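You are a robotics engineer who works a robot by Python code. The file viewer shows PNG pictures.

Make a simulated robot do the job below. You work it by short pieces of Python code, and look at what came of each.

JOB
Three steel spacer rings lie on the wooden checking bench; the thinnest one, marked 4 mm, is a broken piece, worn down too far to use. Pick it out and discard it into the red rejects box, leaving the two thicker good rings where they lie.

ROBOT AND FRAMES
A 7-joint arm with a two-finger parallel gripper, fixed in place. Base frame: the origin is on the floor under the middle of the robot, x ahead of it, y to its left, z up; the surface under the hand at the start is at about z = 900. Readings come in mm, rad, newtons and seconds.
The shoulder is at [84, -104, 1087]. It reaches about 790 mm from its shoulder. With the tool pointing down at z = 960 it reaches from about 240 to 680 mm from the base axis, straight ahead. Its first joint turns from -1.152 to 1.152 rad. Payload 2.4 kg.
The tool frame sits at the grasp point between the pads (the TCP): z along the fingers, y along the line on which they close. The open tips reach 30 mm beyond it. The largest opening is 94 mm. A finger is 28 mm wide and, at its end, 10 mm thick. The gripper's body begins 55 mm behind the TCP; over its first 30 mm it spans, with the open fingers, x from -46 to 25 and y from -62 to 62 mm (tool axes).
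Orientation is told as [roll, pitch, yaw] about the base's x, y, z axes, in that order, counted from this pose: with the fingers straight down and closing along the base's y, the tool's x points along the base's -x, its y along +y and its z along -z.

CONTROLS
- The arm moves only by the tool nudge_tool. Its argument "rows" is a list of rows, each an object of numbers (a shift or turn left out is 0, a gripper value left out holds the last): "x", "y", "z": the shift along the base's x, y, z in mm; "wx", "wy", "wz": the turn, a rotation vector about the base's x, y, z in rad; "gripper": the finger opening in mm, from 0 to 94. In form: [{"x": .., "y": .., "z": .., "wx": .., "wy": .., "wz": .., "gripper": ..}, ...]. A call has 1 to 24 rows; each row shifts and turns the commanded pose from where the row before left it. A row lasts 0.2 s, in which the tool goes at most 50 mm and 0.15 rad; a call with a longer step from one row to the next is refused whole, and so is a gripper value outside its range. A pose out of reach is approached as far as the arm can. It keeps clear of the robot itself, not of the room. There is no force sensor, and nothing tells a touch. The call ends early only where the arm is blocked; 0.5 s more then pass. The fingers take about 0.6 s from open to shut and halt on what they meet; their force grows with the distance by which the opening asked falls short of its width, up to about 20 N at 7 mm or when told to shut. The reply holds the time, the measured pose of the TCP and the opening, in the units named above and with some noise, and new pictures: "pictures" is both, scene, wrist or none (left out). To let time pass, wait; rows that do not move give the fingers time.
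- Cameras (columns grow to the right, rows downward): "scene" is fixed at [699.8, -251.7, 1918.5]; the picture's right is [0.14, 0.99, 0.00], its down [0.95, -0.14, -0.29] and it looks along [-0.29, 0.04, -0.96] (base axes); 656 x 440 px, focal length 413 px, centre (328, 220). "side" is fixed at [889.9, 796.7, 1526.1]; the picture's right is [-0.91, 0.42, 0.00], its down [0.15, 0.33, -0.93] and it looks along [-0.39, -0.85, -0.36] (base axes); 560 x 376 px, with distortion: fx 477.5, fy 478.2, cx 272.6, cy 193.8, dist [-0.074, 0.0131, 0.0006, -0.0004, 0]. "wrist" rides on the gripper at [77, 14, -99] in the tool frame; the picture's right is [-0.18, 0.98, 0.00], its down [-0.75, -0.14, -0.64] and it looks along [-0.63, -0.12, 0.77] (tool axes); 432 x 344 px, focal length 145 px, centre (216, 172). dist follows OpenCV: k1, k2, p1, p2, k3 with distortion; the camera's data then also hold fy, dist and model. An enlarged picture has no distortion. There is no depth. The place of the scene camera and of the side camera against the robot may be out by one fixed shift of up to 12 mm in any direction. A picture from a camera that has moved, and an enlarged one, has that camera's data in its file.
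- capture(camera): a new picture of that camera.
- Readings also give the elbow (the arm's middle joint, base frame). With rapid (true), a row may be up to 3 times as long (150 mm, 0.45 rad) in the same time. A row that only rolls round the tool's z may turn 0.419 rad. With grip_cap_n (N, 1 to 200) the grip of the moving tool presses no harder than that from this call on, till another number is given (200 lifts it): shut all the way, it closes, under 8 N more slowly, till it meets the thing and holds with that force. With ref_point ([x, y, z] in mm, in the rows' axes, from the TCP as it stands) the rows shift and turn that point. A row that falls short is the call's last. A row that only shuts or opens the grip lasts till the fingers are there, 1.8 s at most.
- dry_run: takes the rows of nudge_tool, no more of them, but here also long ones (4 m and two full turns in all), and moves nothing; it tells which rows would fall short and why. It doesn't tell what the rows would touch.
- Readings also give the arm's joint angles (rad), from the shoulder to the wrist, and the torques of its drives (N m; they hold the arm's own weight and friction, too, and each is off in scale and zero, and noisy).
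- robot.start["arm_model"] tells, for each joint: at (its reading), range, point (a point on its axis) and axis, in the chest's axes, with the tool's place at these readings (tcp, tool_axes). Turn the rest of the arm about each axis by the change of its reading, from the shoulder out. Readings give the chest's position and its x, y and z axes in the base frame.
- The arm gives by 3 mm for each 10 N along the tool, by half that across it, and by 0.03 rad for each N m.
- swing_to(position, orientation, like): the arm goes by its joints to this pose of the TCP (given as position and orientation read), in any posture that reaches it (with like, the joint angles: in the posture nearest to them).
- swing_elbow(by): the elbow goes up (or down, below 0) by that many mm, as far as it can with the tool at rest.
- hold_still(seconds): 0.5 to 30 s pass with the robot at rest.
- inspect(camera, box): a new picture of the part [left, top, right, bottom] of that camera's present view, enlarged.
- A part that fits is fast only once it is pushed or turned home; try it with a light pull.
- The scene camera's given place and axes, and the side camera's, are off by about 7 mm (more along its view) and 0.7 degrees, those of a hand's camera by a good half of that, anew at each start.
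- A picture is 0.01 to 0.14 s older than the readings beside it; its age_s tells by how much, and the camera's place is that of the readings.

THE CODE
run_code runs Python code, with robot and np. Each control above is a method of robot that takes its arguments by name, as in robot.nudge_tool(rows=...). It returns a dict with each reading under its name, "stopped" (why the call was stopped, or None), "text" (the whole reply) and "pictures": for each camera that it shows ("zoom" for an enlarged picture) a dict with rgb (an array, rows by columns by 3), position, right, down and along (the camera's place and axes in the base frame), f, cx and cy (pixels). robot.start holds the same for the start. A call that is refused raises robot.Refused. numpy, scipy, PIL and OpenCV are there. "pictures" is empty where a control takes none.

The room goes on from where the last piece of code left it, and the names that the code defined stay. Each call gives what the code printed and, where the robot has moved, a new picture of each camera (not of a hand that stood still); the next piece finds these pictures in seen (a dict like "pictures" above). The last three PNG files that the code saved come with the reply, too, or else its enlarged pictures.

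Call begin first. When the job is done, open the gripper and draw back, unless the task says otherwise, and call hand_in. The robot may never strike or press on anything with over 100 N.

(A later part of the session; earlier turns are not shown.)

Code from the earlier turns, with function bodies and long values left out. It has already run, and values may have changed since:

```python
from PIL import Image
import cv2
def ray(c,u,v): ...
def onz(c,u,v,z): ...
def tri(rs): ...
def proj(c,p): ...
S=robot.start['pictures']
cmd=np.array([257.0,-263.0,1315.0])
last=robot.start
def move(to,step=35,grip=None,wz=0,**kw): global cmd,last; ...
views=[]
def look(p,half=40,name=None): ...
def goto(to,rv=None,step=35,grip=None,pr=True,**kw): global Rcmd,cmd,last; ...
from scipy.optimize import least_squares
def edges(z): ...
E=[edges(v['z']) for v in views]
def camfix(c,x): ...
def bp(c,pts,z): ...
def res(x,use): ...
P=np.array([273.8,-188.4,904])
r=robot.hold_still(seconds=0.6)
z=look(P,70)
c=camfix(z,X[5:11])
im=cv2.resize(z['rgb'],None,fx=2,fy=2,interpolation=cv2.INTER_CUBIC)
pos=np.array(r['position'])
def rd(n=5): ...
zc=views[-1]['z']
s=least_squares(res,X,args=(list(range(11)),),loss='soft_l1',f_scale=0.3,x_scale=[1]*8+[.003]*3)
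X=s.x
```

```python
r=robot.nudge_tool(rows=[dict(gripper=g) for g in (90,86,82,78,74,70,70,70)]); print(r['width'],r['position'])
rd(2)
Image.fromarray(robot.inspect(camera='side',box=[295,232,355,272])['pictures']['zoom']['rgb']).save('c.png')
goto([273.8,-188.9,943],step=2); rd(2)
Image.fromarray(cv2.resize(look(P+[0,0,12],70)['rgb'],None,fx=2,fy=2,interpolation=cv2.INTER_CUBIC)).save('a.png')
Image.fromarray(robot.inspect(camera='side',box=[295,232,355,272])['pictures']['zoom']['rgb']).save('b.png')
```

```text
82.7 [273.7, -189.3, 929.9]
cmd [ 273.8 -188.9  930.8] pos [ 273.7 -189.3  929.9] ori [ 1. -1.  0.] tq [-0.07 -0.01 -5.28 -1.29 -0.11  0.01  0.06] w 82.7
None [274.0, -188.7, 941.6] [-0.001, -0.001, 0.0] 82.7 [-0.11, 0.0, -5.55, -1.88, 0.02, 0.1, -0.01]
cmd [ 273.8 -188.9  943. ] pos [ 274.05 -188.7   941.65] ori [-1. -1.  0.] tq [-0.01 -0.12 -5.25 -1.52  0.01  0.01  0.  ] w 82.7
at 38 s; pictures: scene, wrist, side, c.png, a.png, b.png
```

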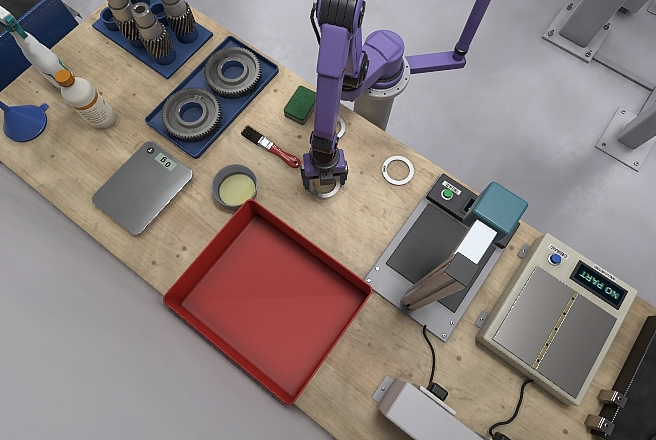

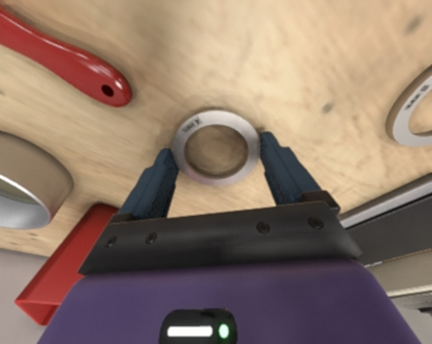

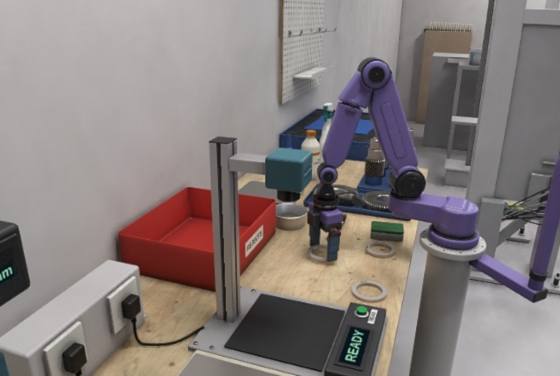

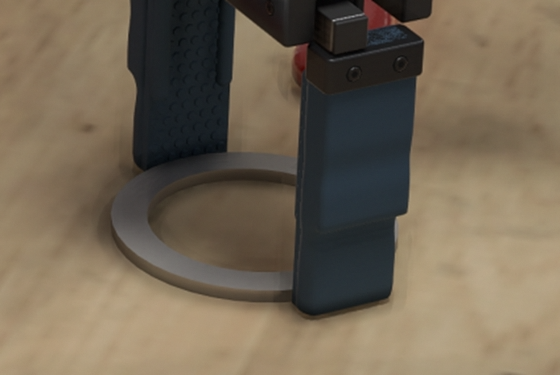

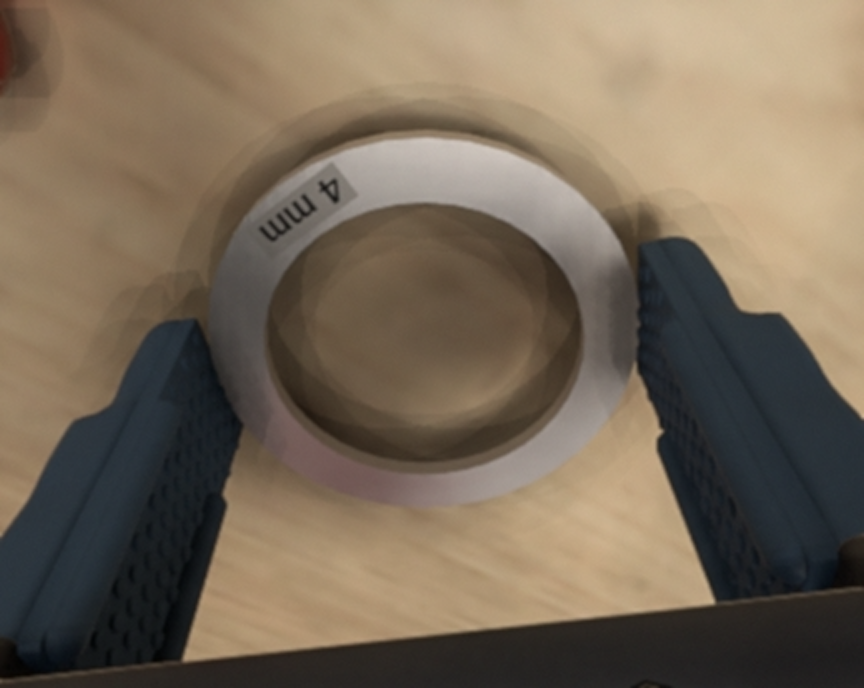

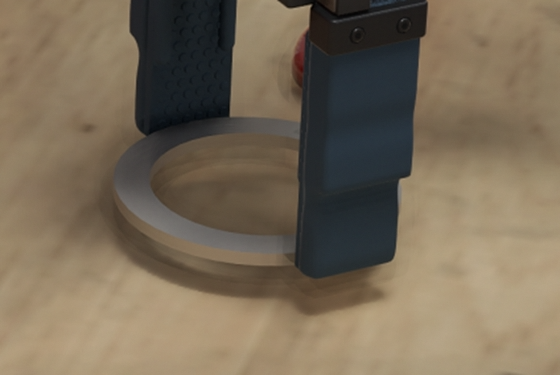

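```python
goto([273.8,-188.9,1080],step=10)
print(robot.dry_run(rows=[dict(x=276,y=-161),dict(z=-148)])['text'])
r=robot.hold_still(seconds=0.5); print(r['width'])
Image.fromarray(cv2.resize(look(cmd+[0,0,-27],70)['rgb'],None,fx=2,fy=2,interpolation=cv2.INTER_CUBIC)).save('a.png')
```

```text
None [272.2, -187.7, 1079.3] [-0.001, 0.0, 0.0] 82.7 [0.47, 0.12, -3.31, -4.15, 0.03, 0.13, -0.03]
every row is in reach
82.7
at 41 s; pictures: scene, wrist, side, a.png
```

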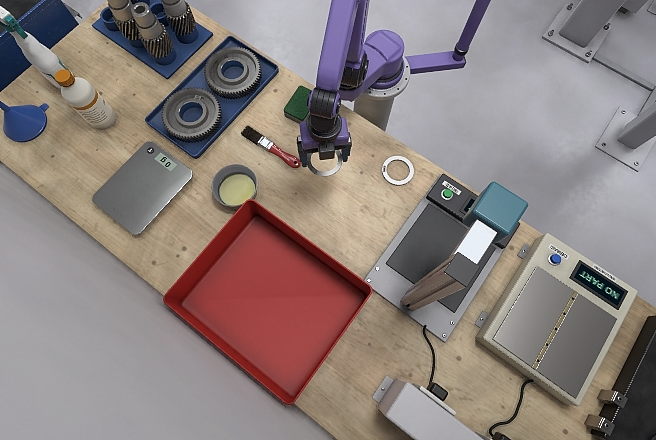

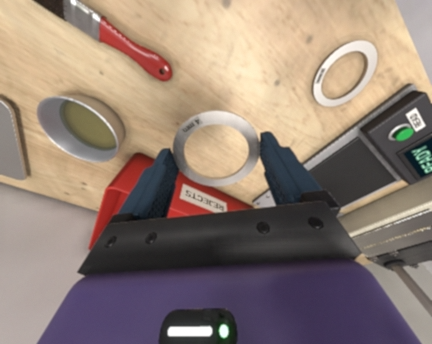

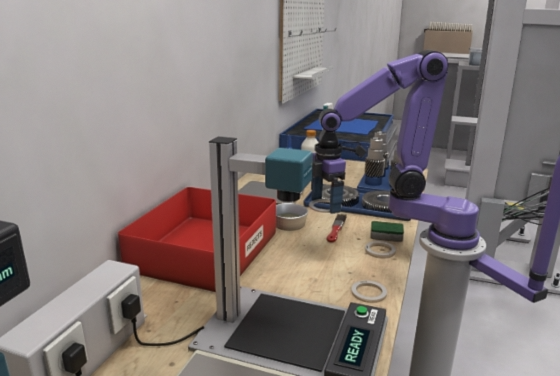

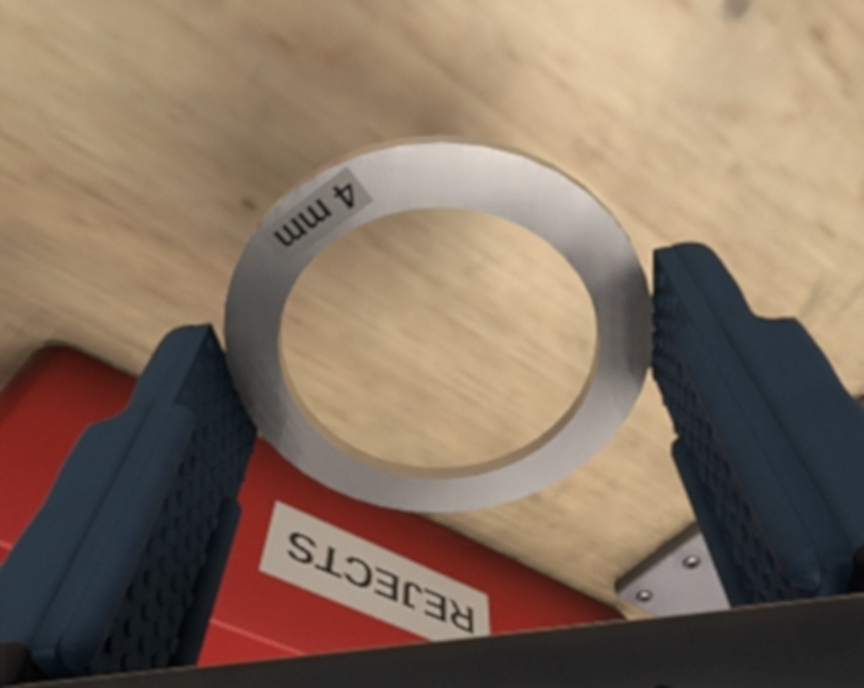

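```python
goto([550,-350,1080],step=16)
r=robot.hold_still(seconds=0.5); print(r['width'],r['position'],r['elbow'])
Image.fromarray(robot.inspect(camera='side',box=[100,130,320,300])['pictures']['zoom']['rgb']).save('b.png')
cw=robot.capture(camera='wrist')['pictures']['wrist']
Image.fromarray(cv2.resize(cw['rgb'],None,fx=2,fy=2,interpolation=cv2.INTER_CUBIC)).save('a.png')
```

```text
None [548.4, -350.7, 1079.7] [-0.001, 0.0, 0.0] 82.7 [-0.12, -0.04, -12.31, -4.95, -0.01, 0.11, 0.02]
82.7 [548.1, -351.0, 1079.2] [317.6, -214.5, 1272.6]
at 46 s; pictures: scene, wrist, side, b.png, a.png
```

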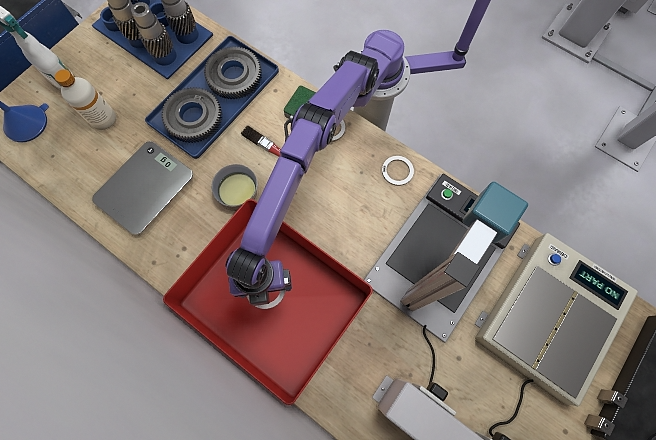

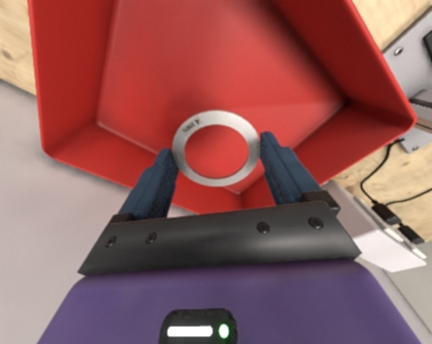

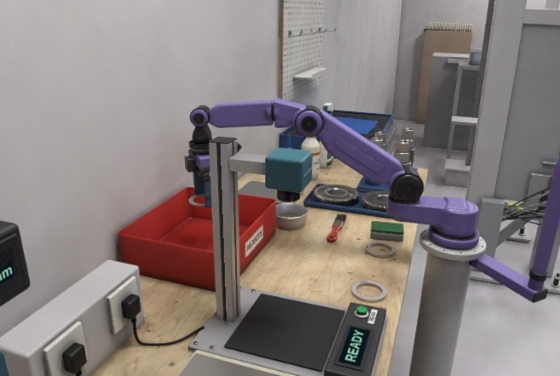

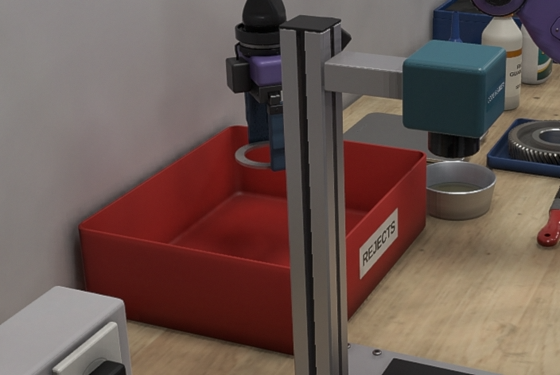

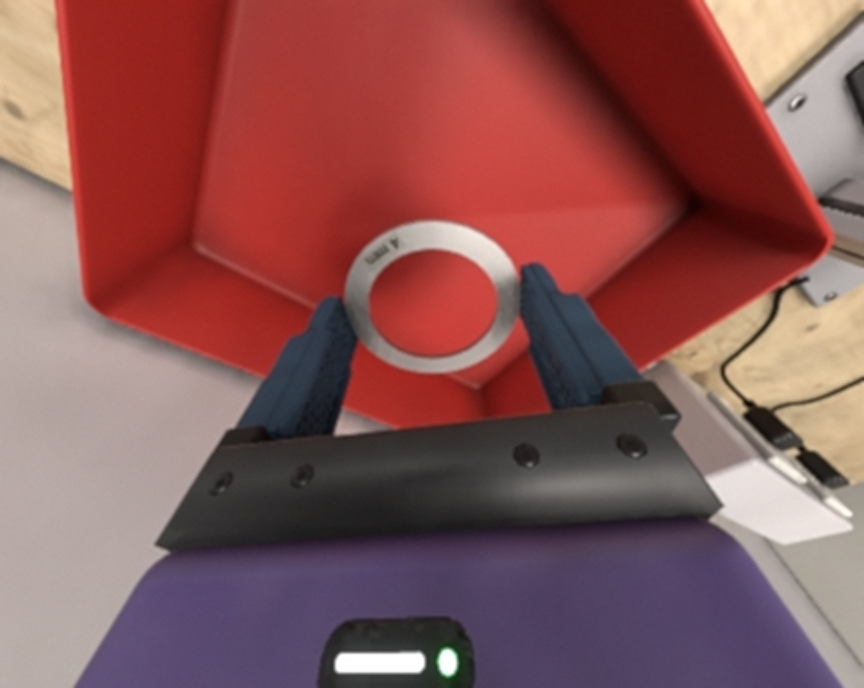

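```python
c1=camfix(cw,X[5:11])
for uv in [(196,244),(697,203),(481,388)]: print('floor',onz(c1,uv[0]/2,uv[1]/2,904))
for uv in [(90,300),(830,243)]: print('rim',onz(c1,uv[0]/2,uv[1]/2,1010))
goto([550,-350,1010],step=12)
goto([550,-350,960],step=8)
rd(2); print(last['elbow'])
cw2=robot.capture(camera='wrist')['pictures']['wrist']
Image.fromarray(cv2.resize(cw2['rgb'],None,fx=2,fy=2,interpolation=cv2.INTER_CUBIC)).save('a.png')
Image.fromarray(robot.inspect(camera='side',box=[100,130,320,300])['pictures']['zoom']['rgb']).save('b.png')
Image.fromarray(robot.inspect(camera='scene',box=[200,240,340,340])['pictures']['zoom']['rgb']).save('c.png')
```

```text
floor [ 532.49 -574.47  904.  ]
floor [ 578.22 -123.08  904.  ]
floor [ 784.43 -324.04  904.  ]
rim [ 529.23 -575.53 1010.  ]
rim [ 573.03 -123.45 1010.  ]
None [550.0, -350.8, 1008.9] [0.001, 0.0, 0.0] 82.7 [-0.41, 0.24, -12.71, -4.6, -0.01, 0.1, 0.02]
None [549.1, -351.6, 959.6] [-0.001, 0.0, 0.0] 82.7 [0.08, -0.22, -12.85, -3.98, 0.0, -0.05, -0.01]
cmd [ 550. -350.  960.] pos [ 549.1 -351.7  959.9] ori [-1.  0.  0.] tq [ -0.02  -0.02 -12.65  -4.25  -0.01   0.03  -0.01] w 82.7
[328.7, -223.2, 1244.0]
at 51 s; pictures: scene, wrist, side, a.png, b.png, c.png
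```

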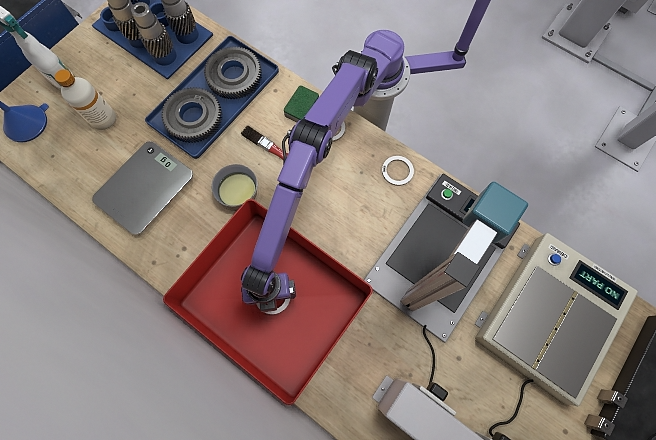

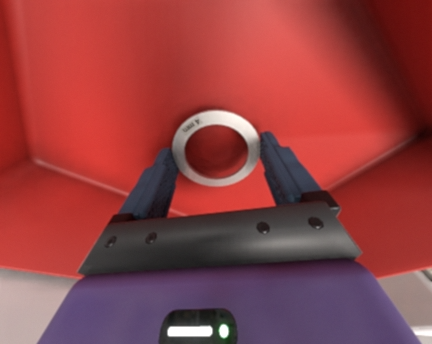

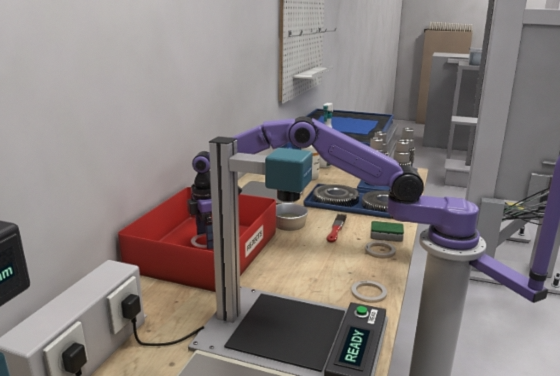

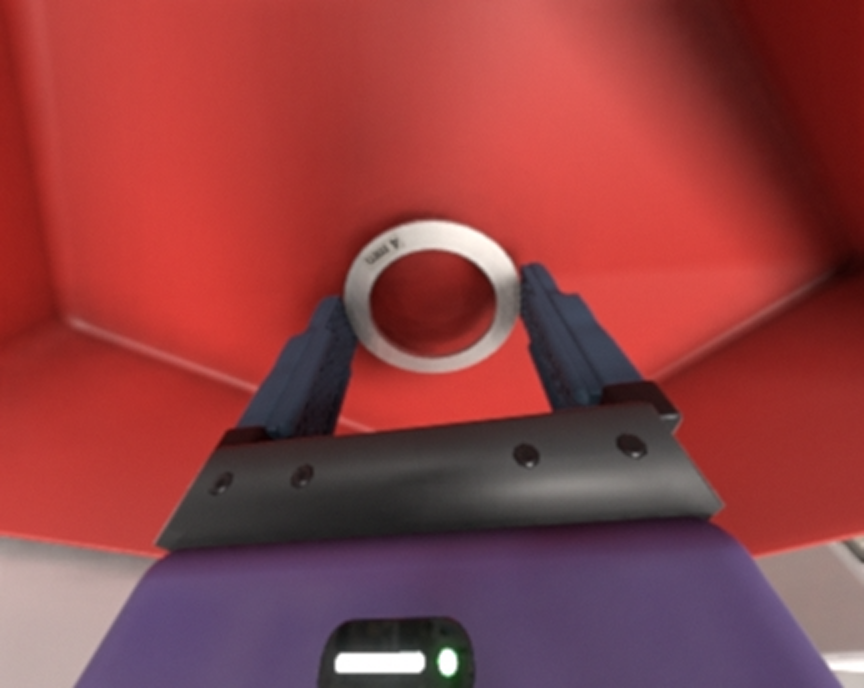

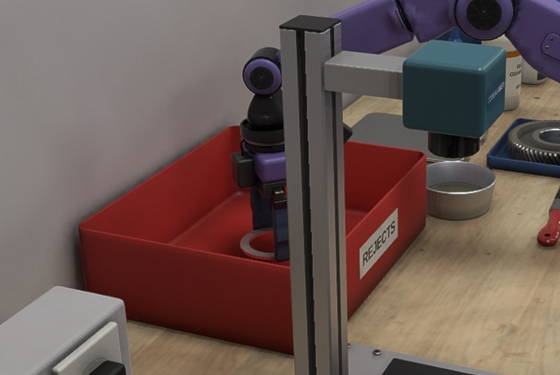

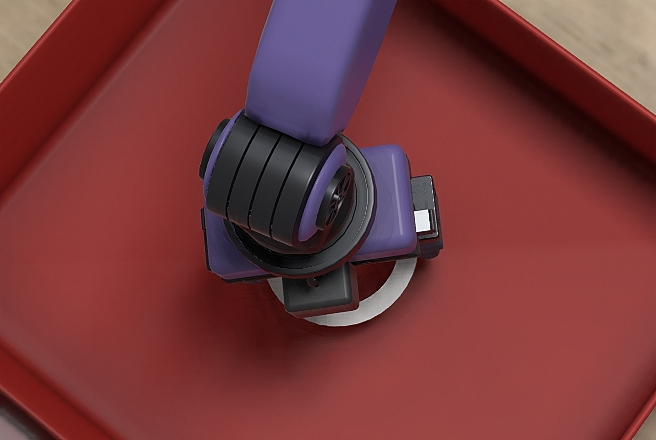

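```python
c2=camfix(cw2,X[5:11])
print(tri([ray(c1,98,122),ray(c2,33.5,159.5)]),tri([ray(c1,348.5,101.5),ray(c2,425,131)]))
goto([550,-350,946],step=4,pr=False); p0,t0=rd(2)
for zz in np.arange(944,931,-1.5):
    goto([550,-350,zz],step=1,pr=False); p,t=rd(2)
    if t[2]-t0[2]>0.8 or p[2]-zz>1.6:
        print('touch');break
Image.fromarray(cv2.resize(look(cmd+[0,0,-27],70)['rgb'],None,fx=2,fy=2,interpolation=cv2.INTER_CUBIC)).save('a.png')
Image.fromarray(robot.inspect(camera='side',box=[170,215,235,260])['pictures']['zoom']['rgb']).save('b.png')
```

```text
(array([ 529.99, -565.92,  913.76]), [np.float64(0.3038322067735389), np.float64(0.30383220677353867)]) (array([ 579.18, -122.55,  902.96]), [np.float64(0.6125127199402115), np.float64(0.612512719940316)])
cmd [ 550. -350.  946.] pos [ 549.8  -351.3   946.05] ori [-1.  0.  0.] tq [  0.06  -0.2  -12.63  -4.21   0.     0.02   0.01] w 82.7
cmd [ 550. -350.  944.] pos [ 549.8  -351.05  945.2 ] ori [-1.  0.  0.] tq [  0.02  -0.03 -12.72  -4.13  -0.01   0.03   0.01] w 82.7
cmd [ 550.  -350.   942.5] pos [ 550.3  -351.05  943.5 ] ori [-1.  -0.5  0. ] tq [  0.06  -0.17 -12.65  -4.13  -0.01   0.03   0.01] w 82.7
cmd [ 550. -350.  941.] pos [ 549.6 -351.2  940.1] ori [-1. -1.  0.] tq [ -0.03  -0.01 -12.59  -4.2    0.01   0.03  -0.01] w 82.7
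cmd [ 550.  -350.   939.5] pos [ 549.2 -350.3  938. ] ori [-1. -1.  0.] tq [ -0.01  -0.08 -12.65  -4.28   0.01   0.02  -0.01] w 82.7
cmd [ 550. -350.  938.] pos [ 549.15 -350.25  938.05] ori [-1. -1.  0.] tq [ -0.05  -0.14 -12.62  -4.17   0.01   0.02   0.  ] w 82.7
cmd [ 550.  -350.   936.5] pos [ 549.1 -351.5  936.6] ori [-1. -1.  0.] tq [ -0.04  -0.11 -12.62  -4.14   0.01   0.02   0.01] w 82.7
cmd [ 550. -350.  935.] pos [ 549.2 -351.1  935. ] ori [ 1. -1.  0.] tq [  0.02  -0.09 -12.34  -4.03  -0.01   0.01   0.  ] w 82.7
cmd [ 550.  -350.   933.5] pos [ 549.2  -351.05  935.  ] ori [-1. -1.  0.] tq [ -0.74  -0.83 -10.16  -2.88   0.22  -0.01   0.01] w 82.7
touch
at 66 s; pictures: scene, wrist, side, a.png, b.png
```

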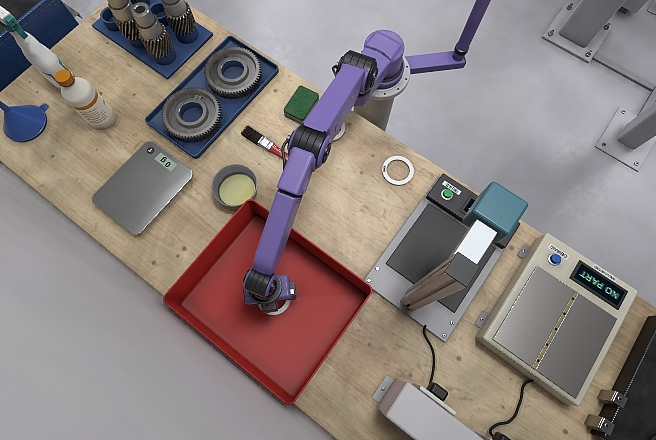

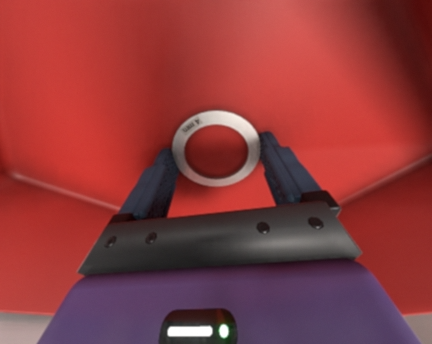

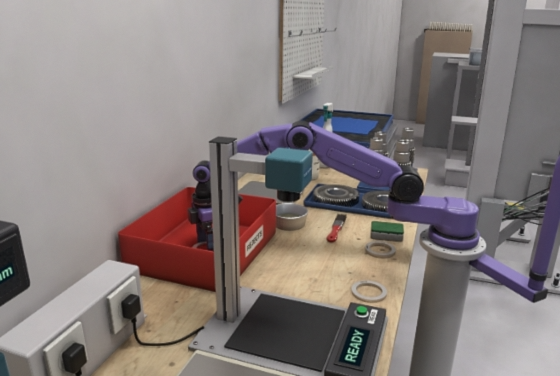

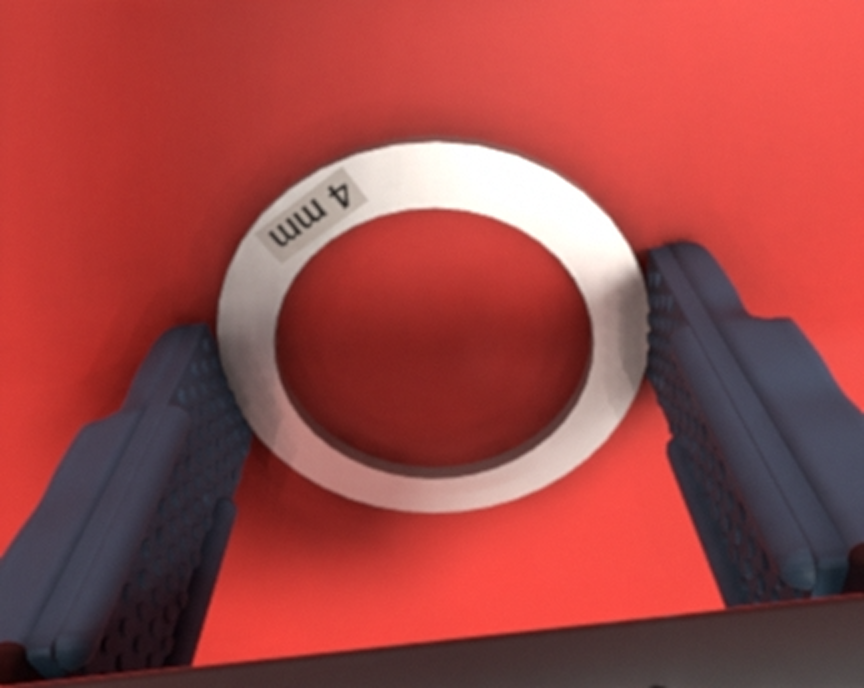

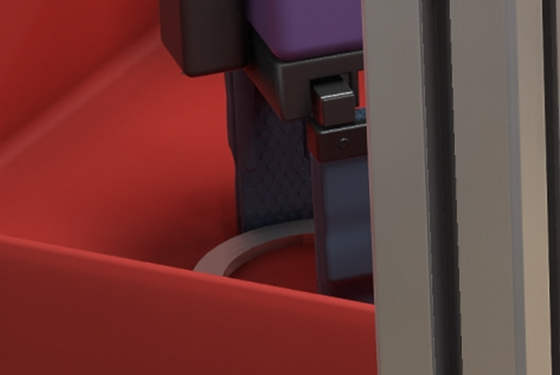

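```python
goto([550,-350,935.5],step=1)
r=robot.nudge_tool(rows=[dict(gripper=g) for g in (78,84,88,94,94,94,94)]); print(r['width'])
goto([550,-350,955],step=4)
goto([550,-350,1130],step=20)
```

```text
None [549.0, -350.5, 935.6] [0.001, -0.001, 0.0] 82.7 [-0.21, -0.03, -12.32, -3.93, 0.08, 0.07, -0.04]
93.8
None [547.7, -350.9, 953.2] [-0.001, -0.001, 0.0] 93.8 [-0.19, 0.1, -11.87, -4.19, -0.01, 0.11, 0.0]
None [548.8, -350.9, 1129.0] [0.001, -0.001, 0.0] 93.8 [-0.21, 0.14, -11.52, -3.92, -0.05, 0.03, 0.01]
at 72 s; pictures: scene, wrist, side
```

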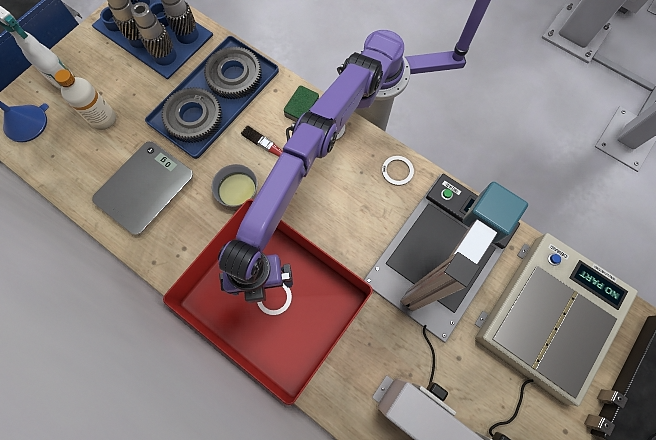

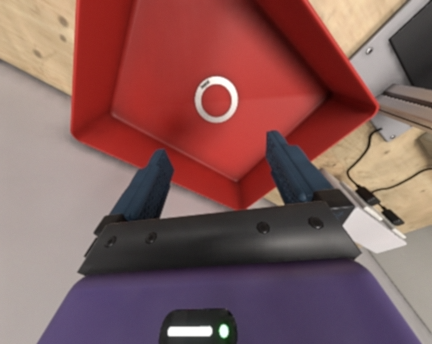

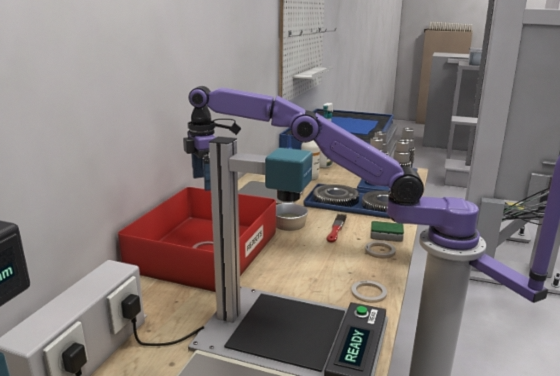

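```python
goto([400,-305,1230],step=30)
goto([257,-263,1315],step=30)
robot.hold_still(seconds=1)
now=robot.capture(camera='scene')['pictures']['scene']['rgb']
d=np.abs(now.astype(int)-S['scene']['rgb'].astype(int)).max(2)
Image.fromarray(np.hstack([now,np.repeat(np.clip(d*3,0,255).astype(np.uint8)[...,None],3,2)])).save('a.png')
Image.fromarray(robot.inspect(camera='scene',box=[235,272,315,326])['pictures']['zoom']['rgb']).save('b.png')
Image.fromarray(robot.inspect(camera='scene',box=[290,105,430,200])['pictures']['zoom']['rgb']).save('c.png')
```

```text
None [400.5, -304.7, 1227.8] [-0.003, -0.002, -0.001] 93.8 [-0.41, 0.39, -7.49, -4.39, -0.02, 0.09, 0.0]
None [255.2, -264.6, 1315.5] [-0.003, -0.002, 0.001] 93.8 [-0.12, -0.04, -3.55, -4.23, -0.09, 0.1, 0.02]
at 76 s; pictures: scene, wrist, side, a.png, b.png, c.png
```

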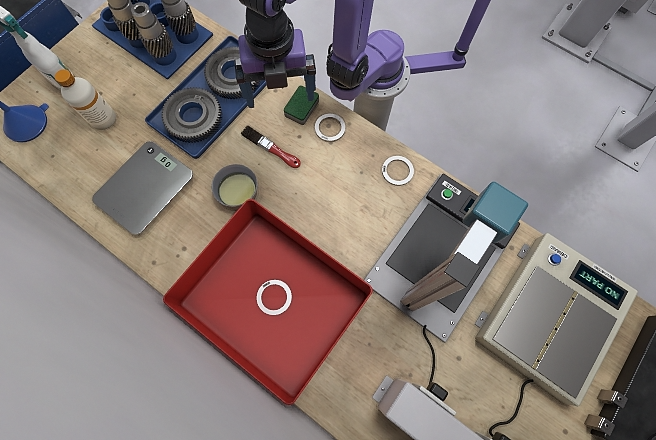

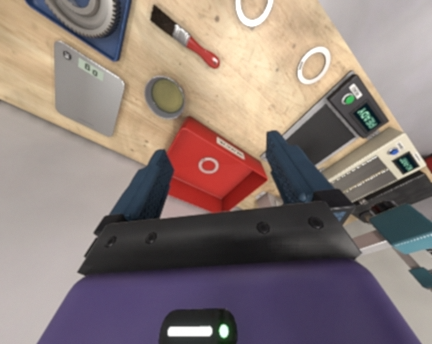

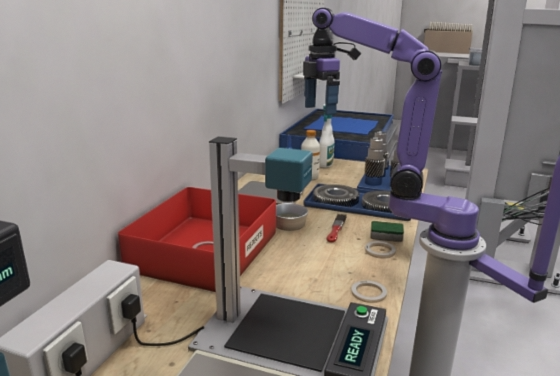

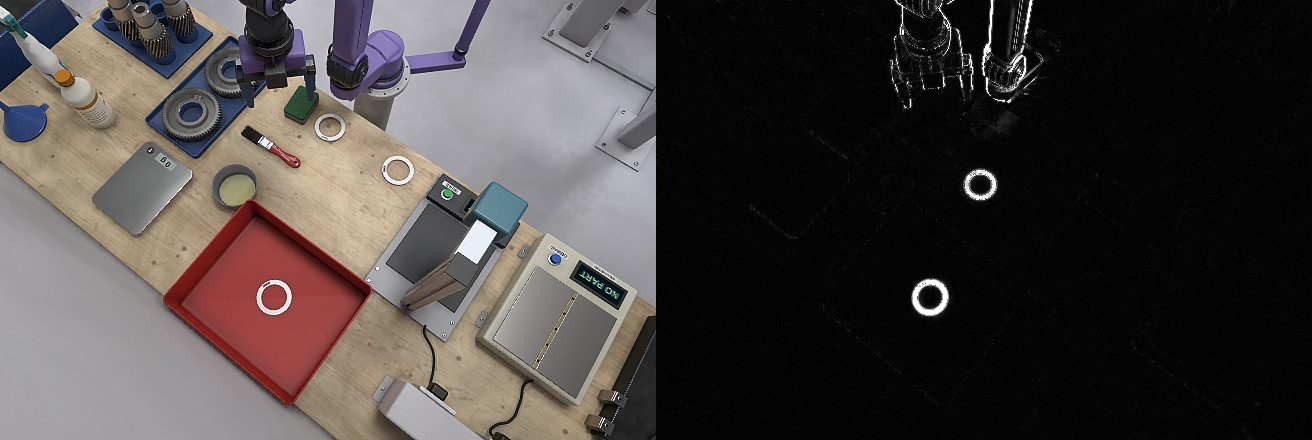

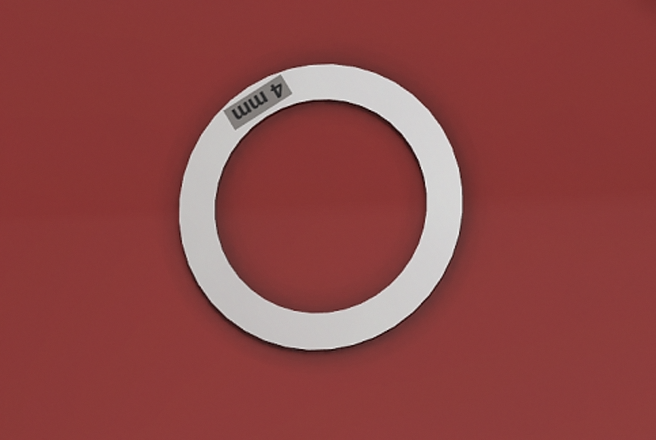

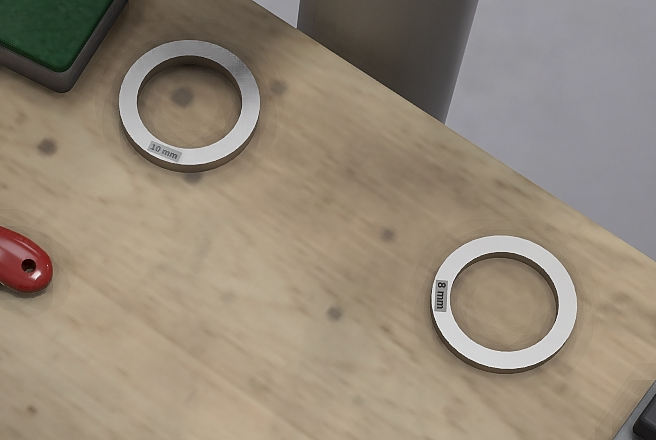

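Request:
hand_in()

```text
Handed in.
```

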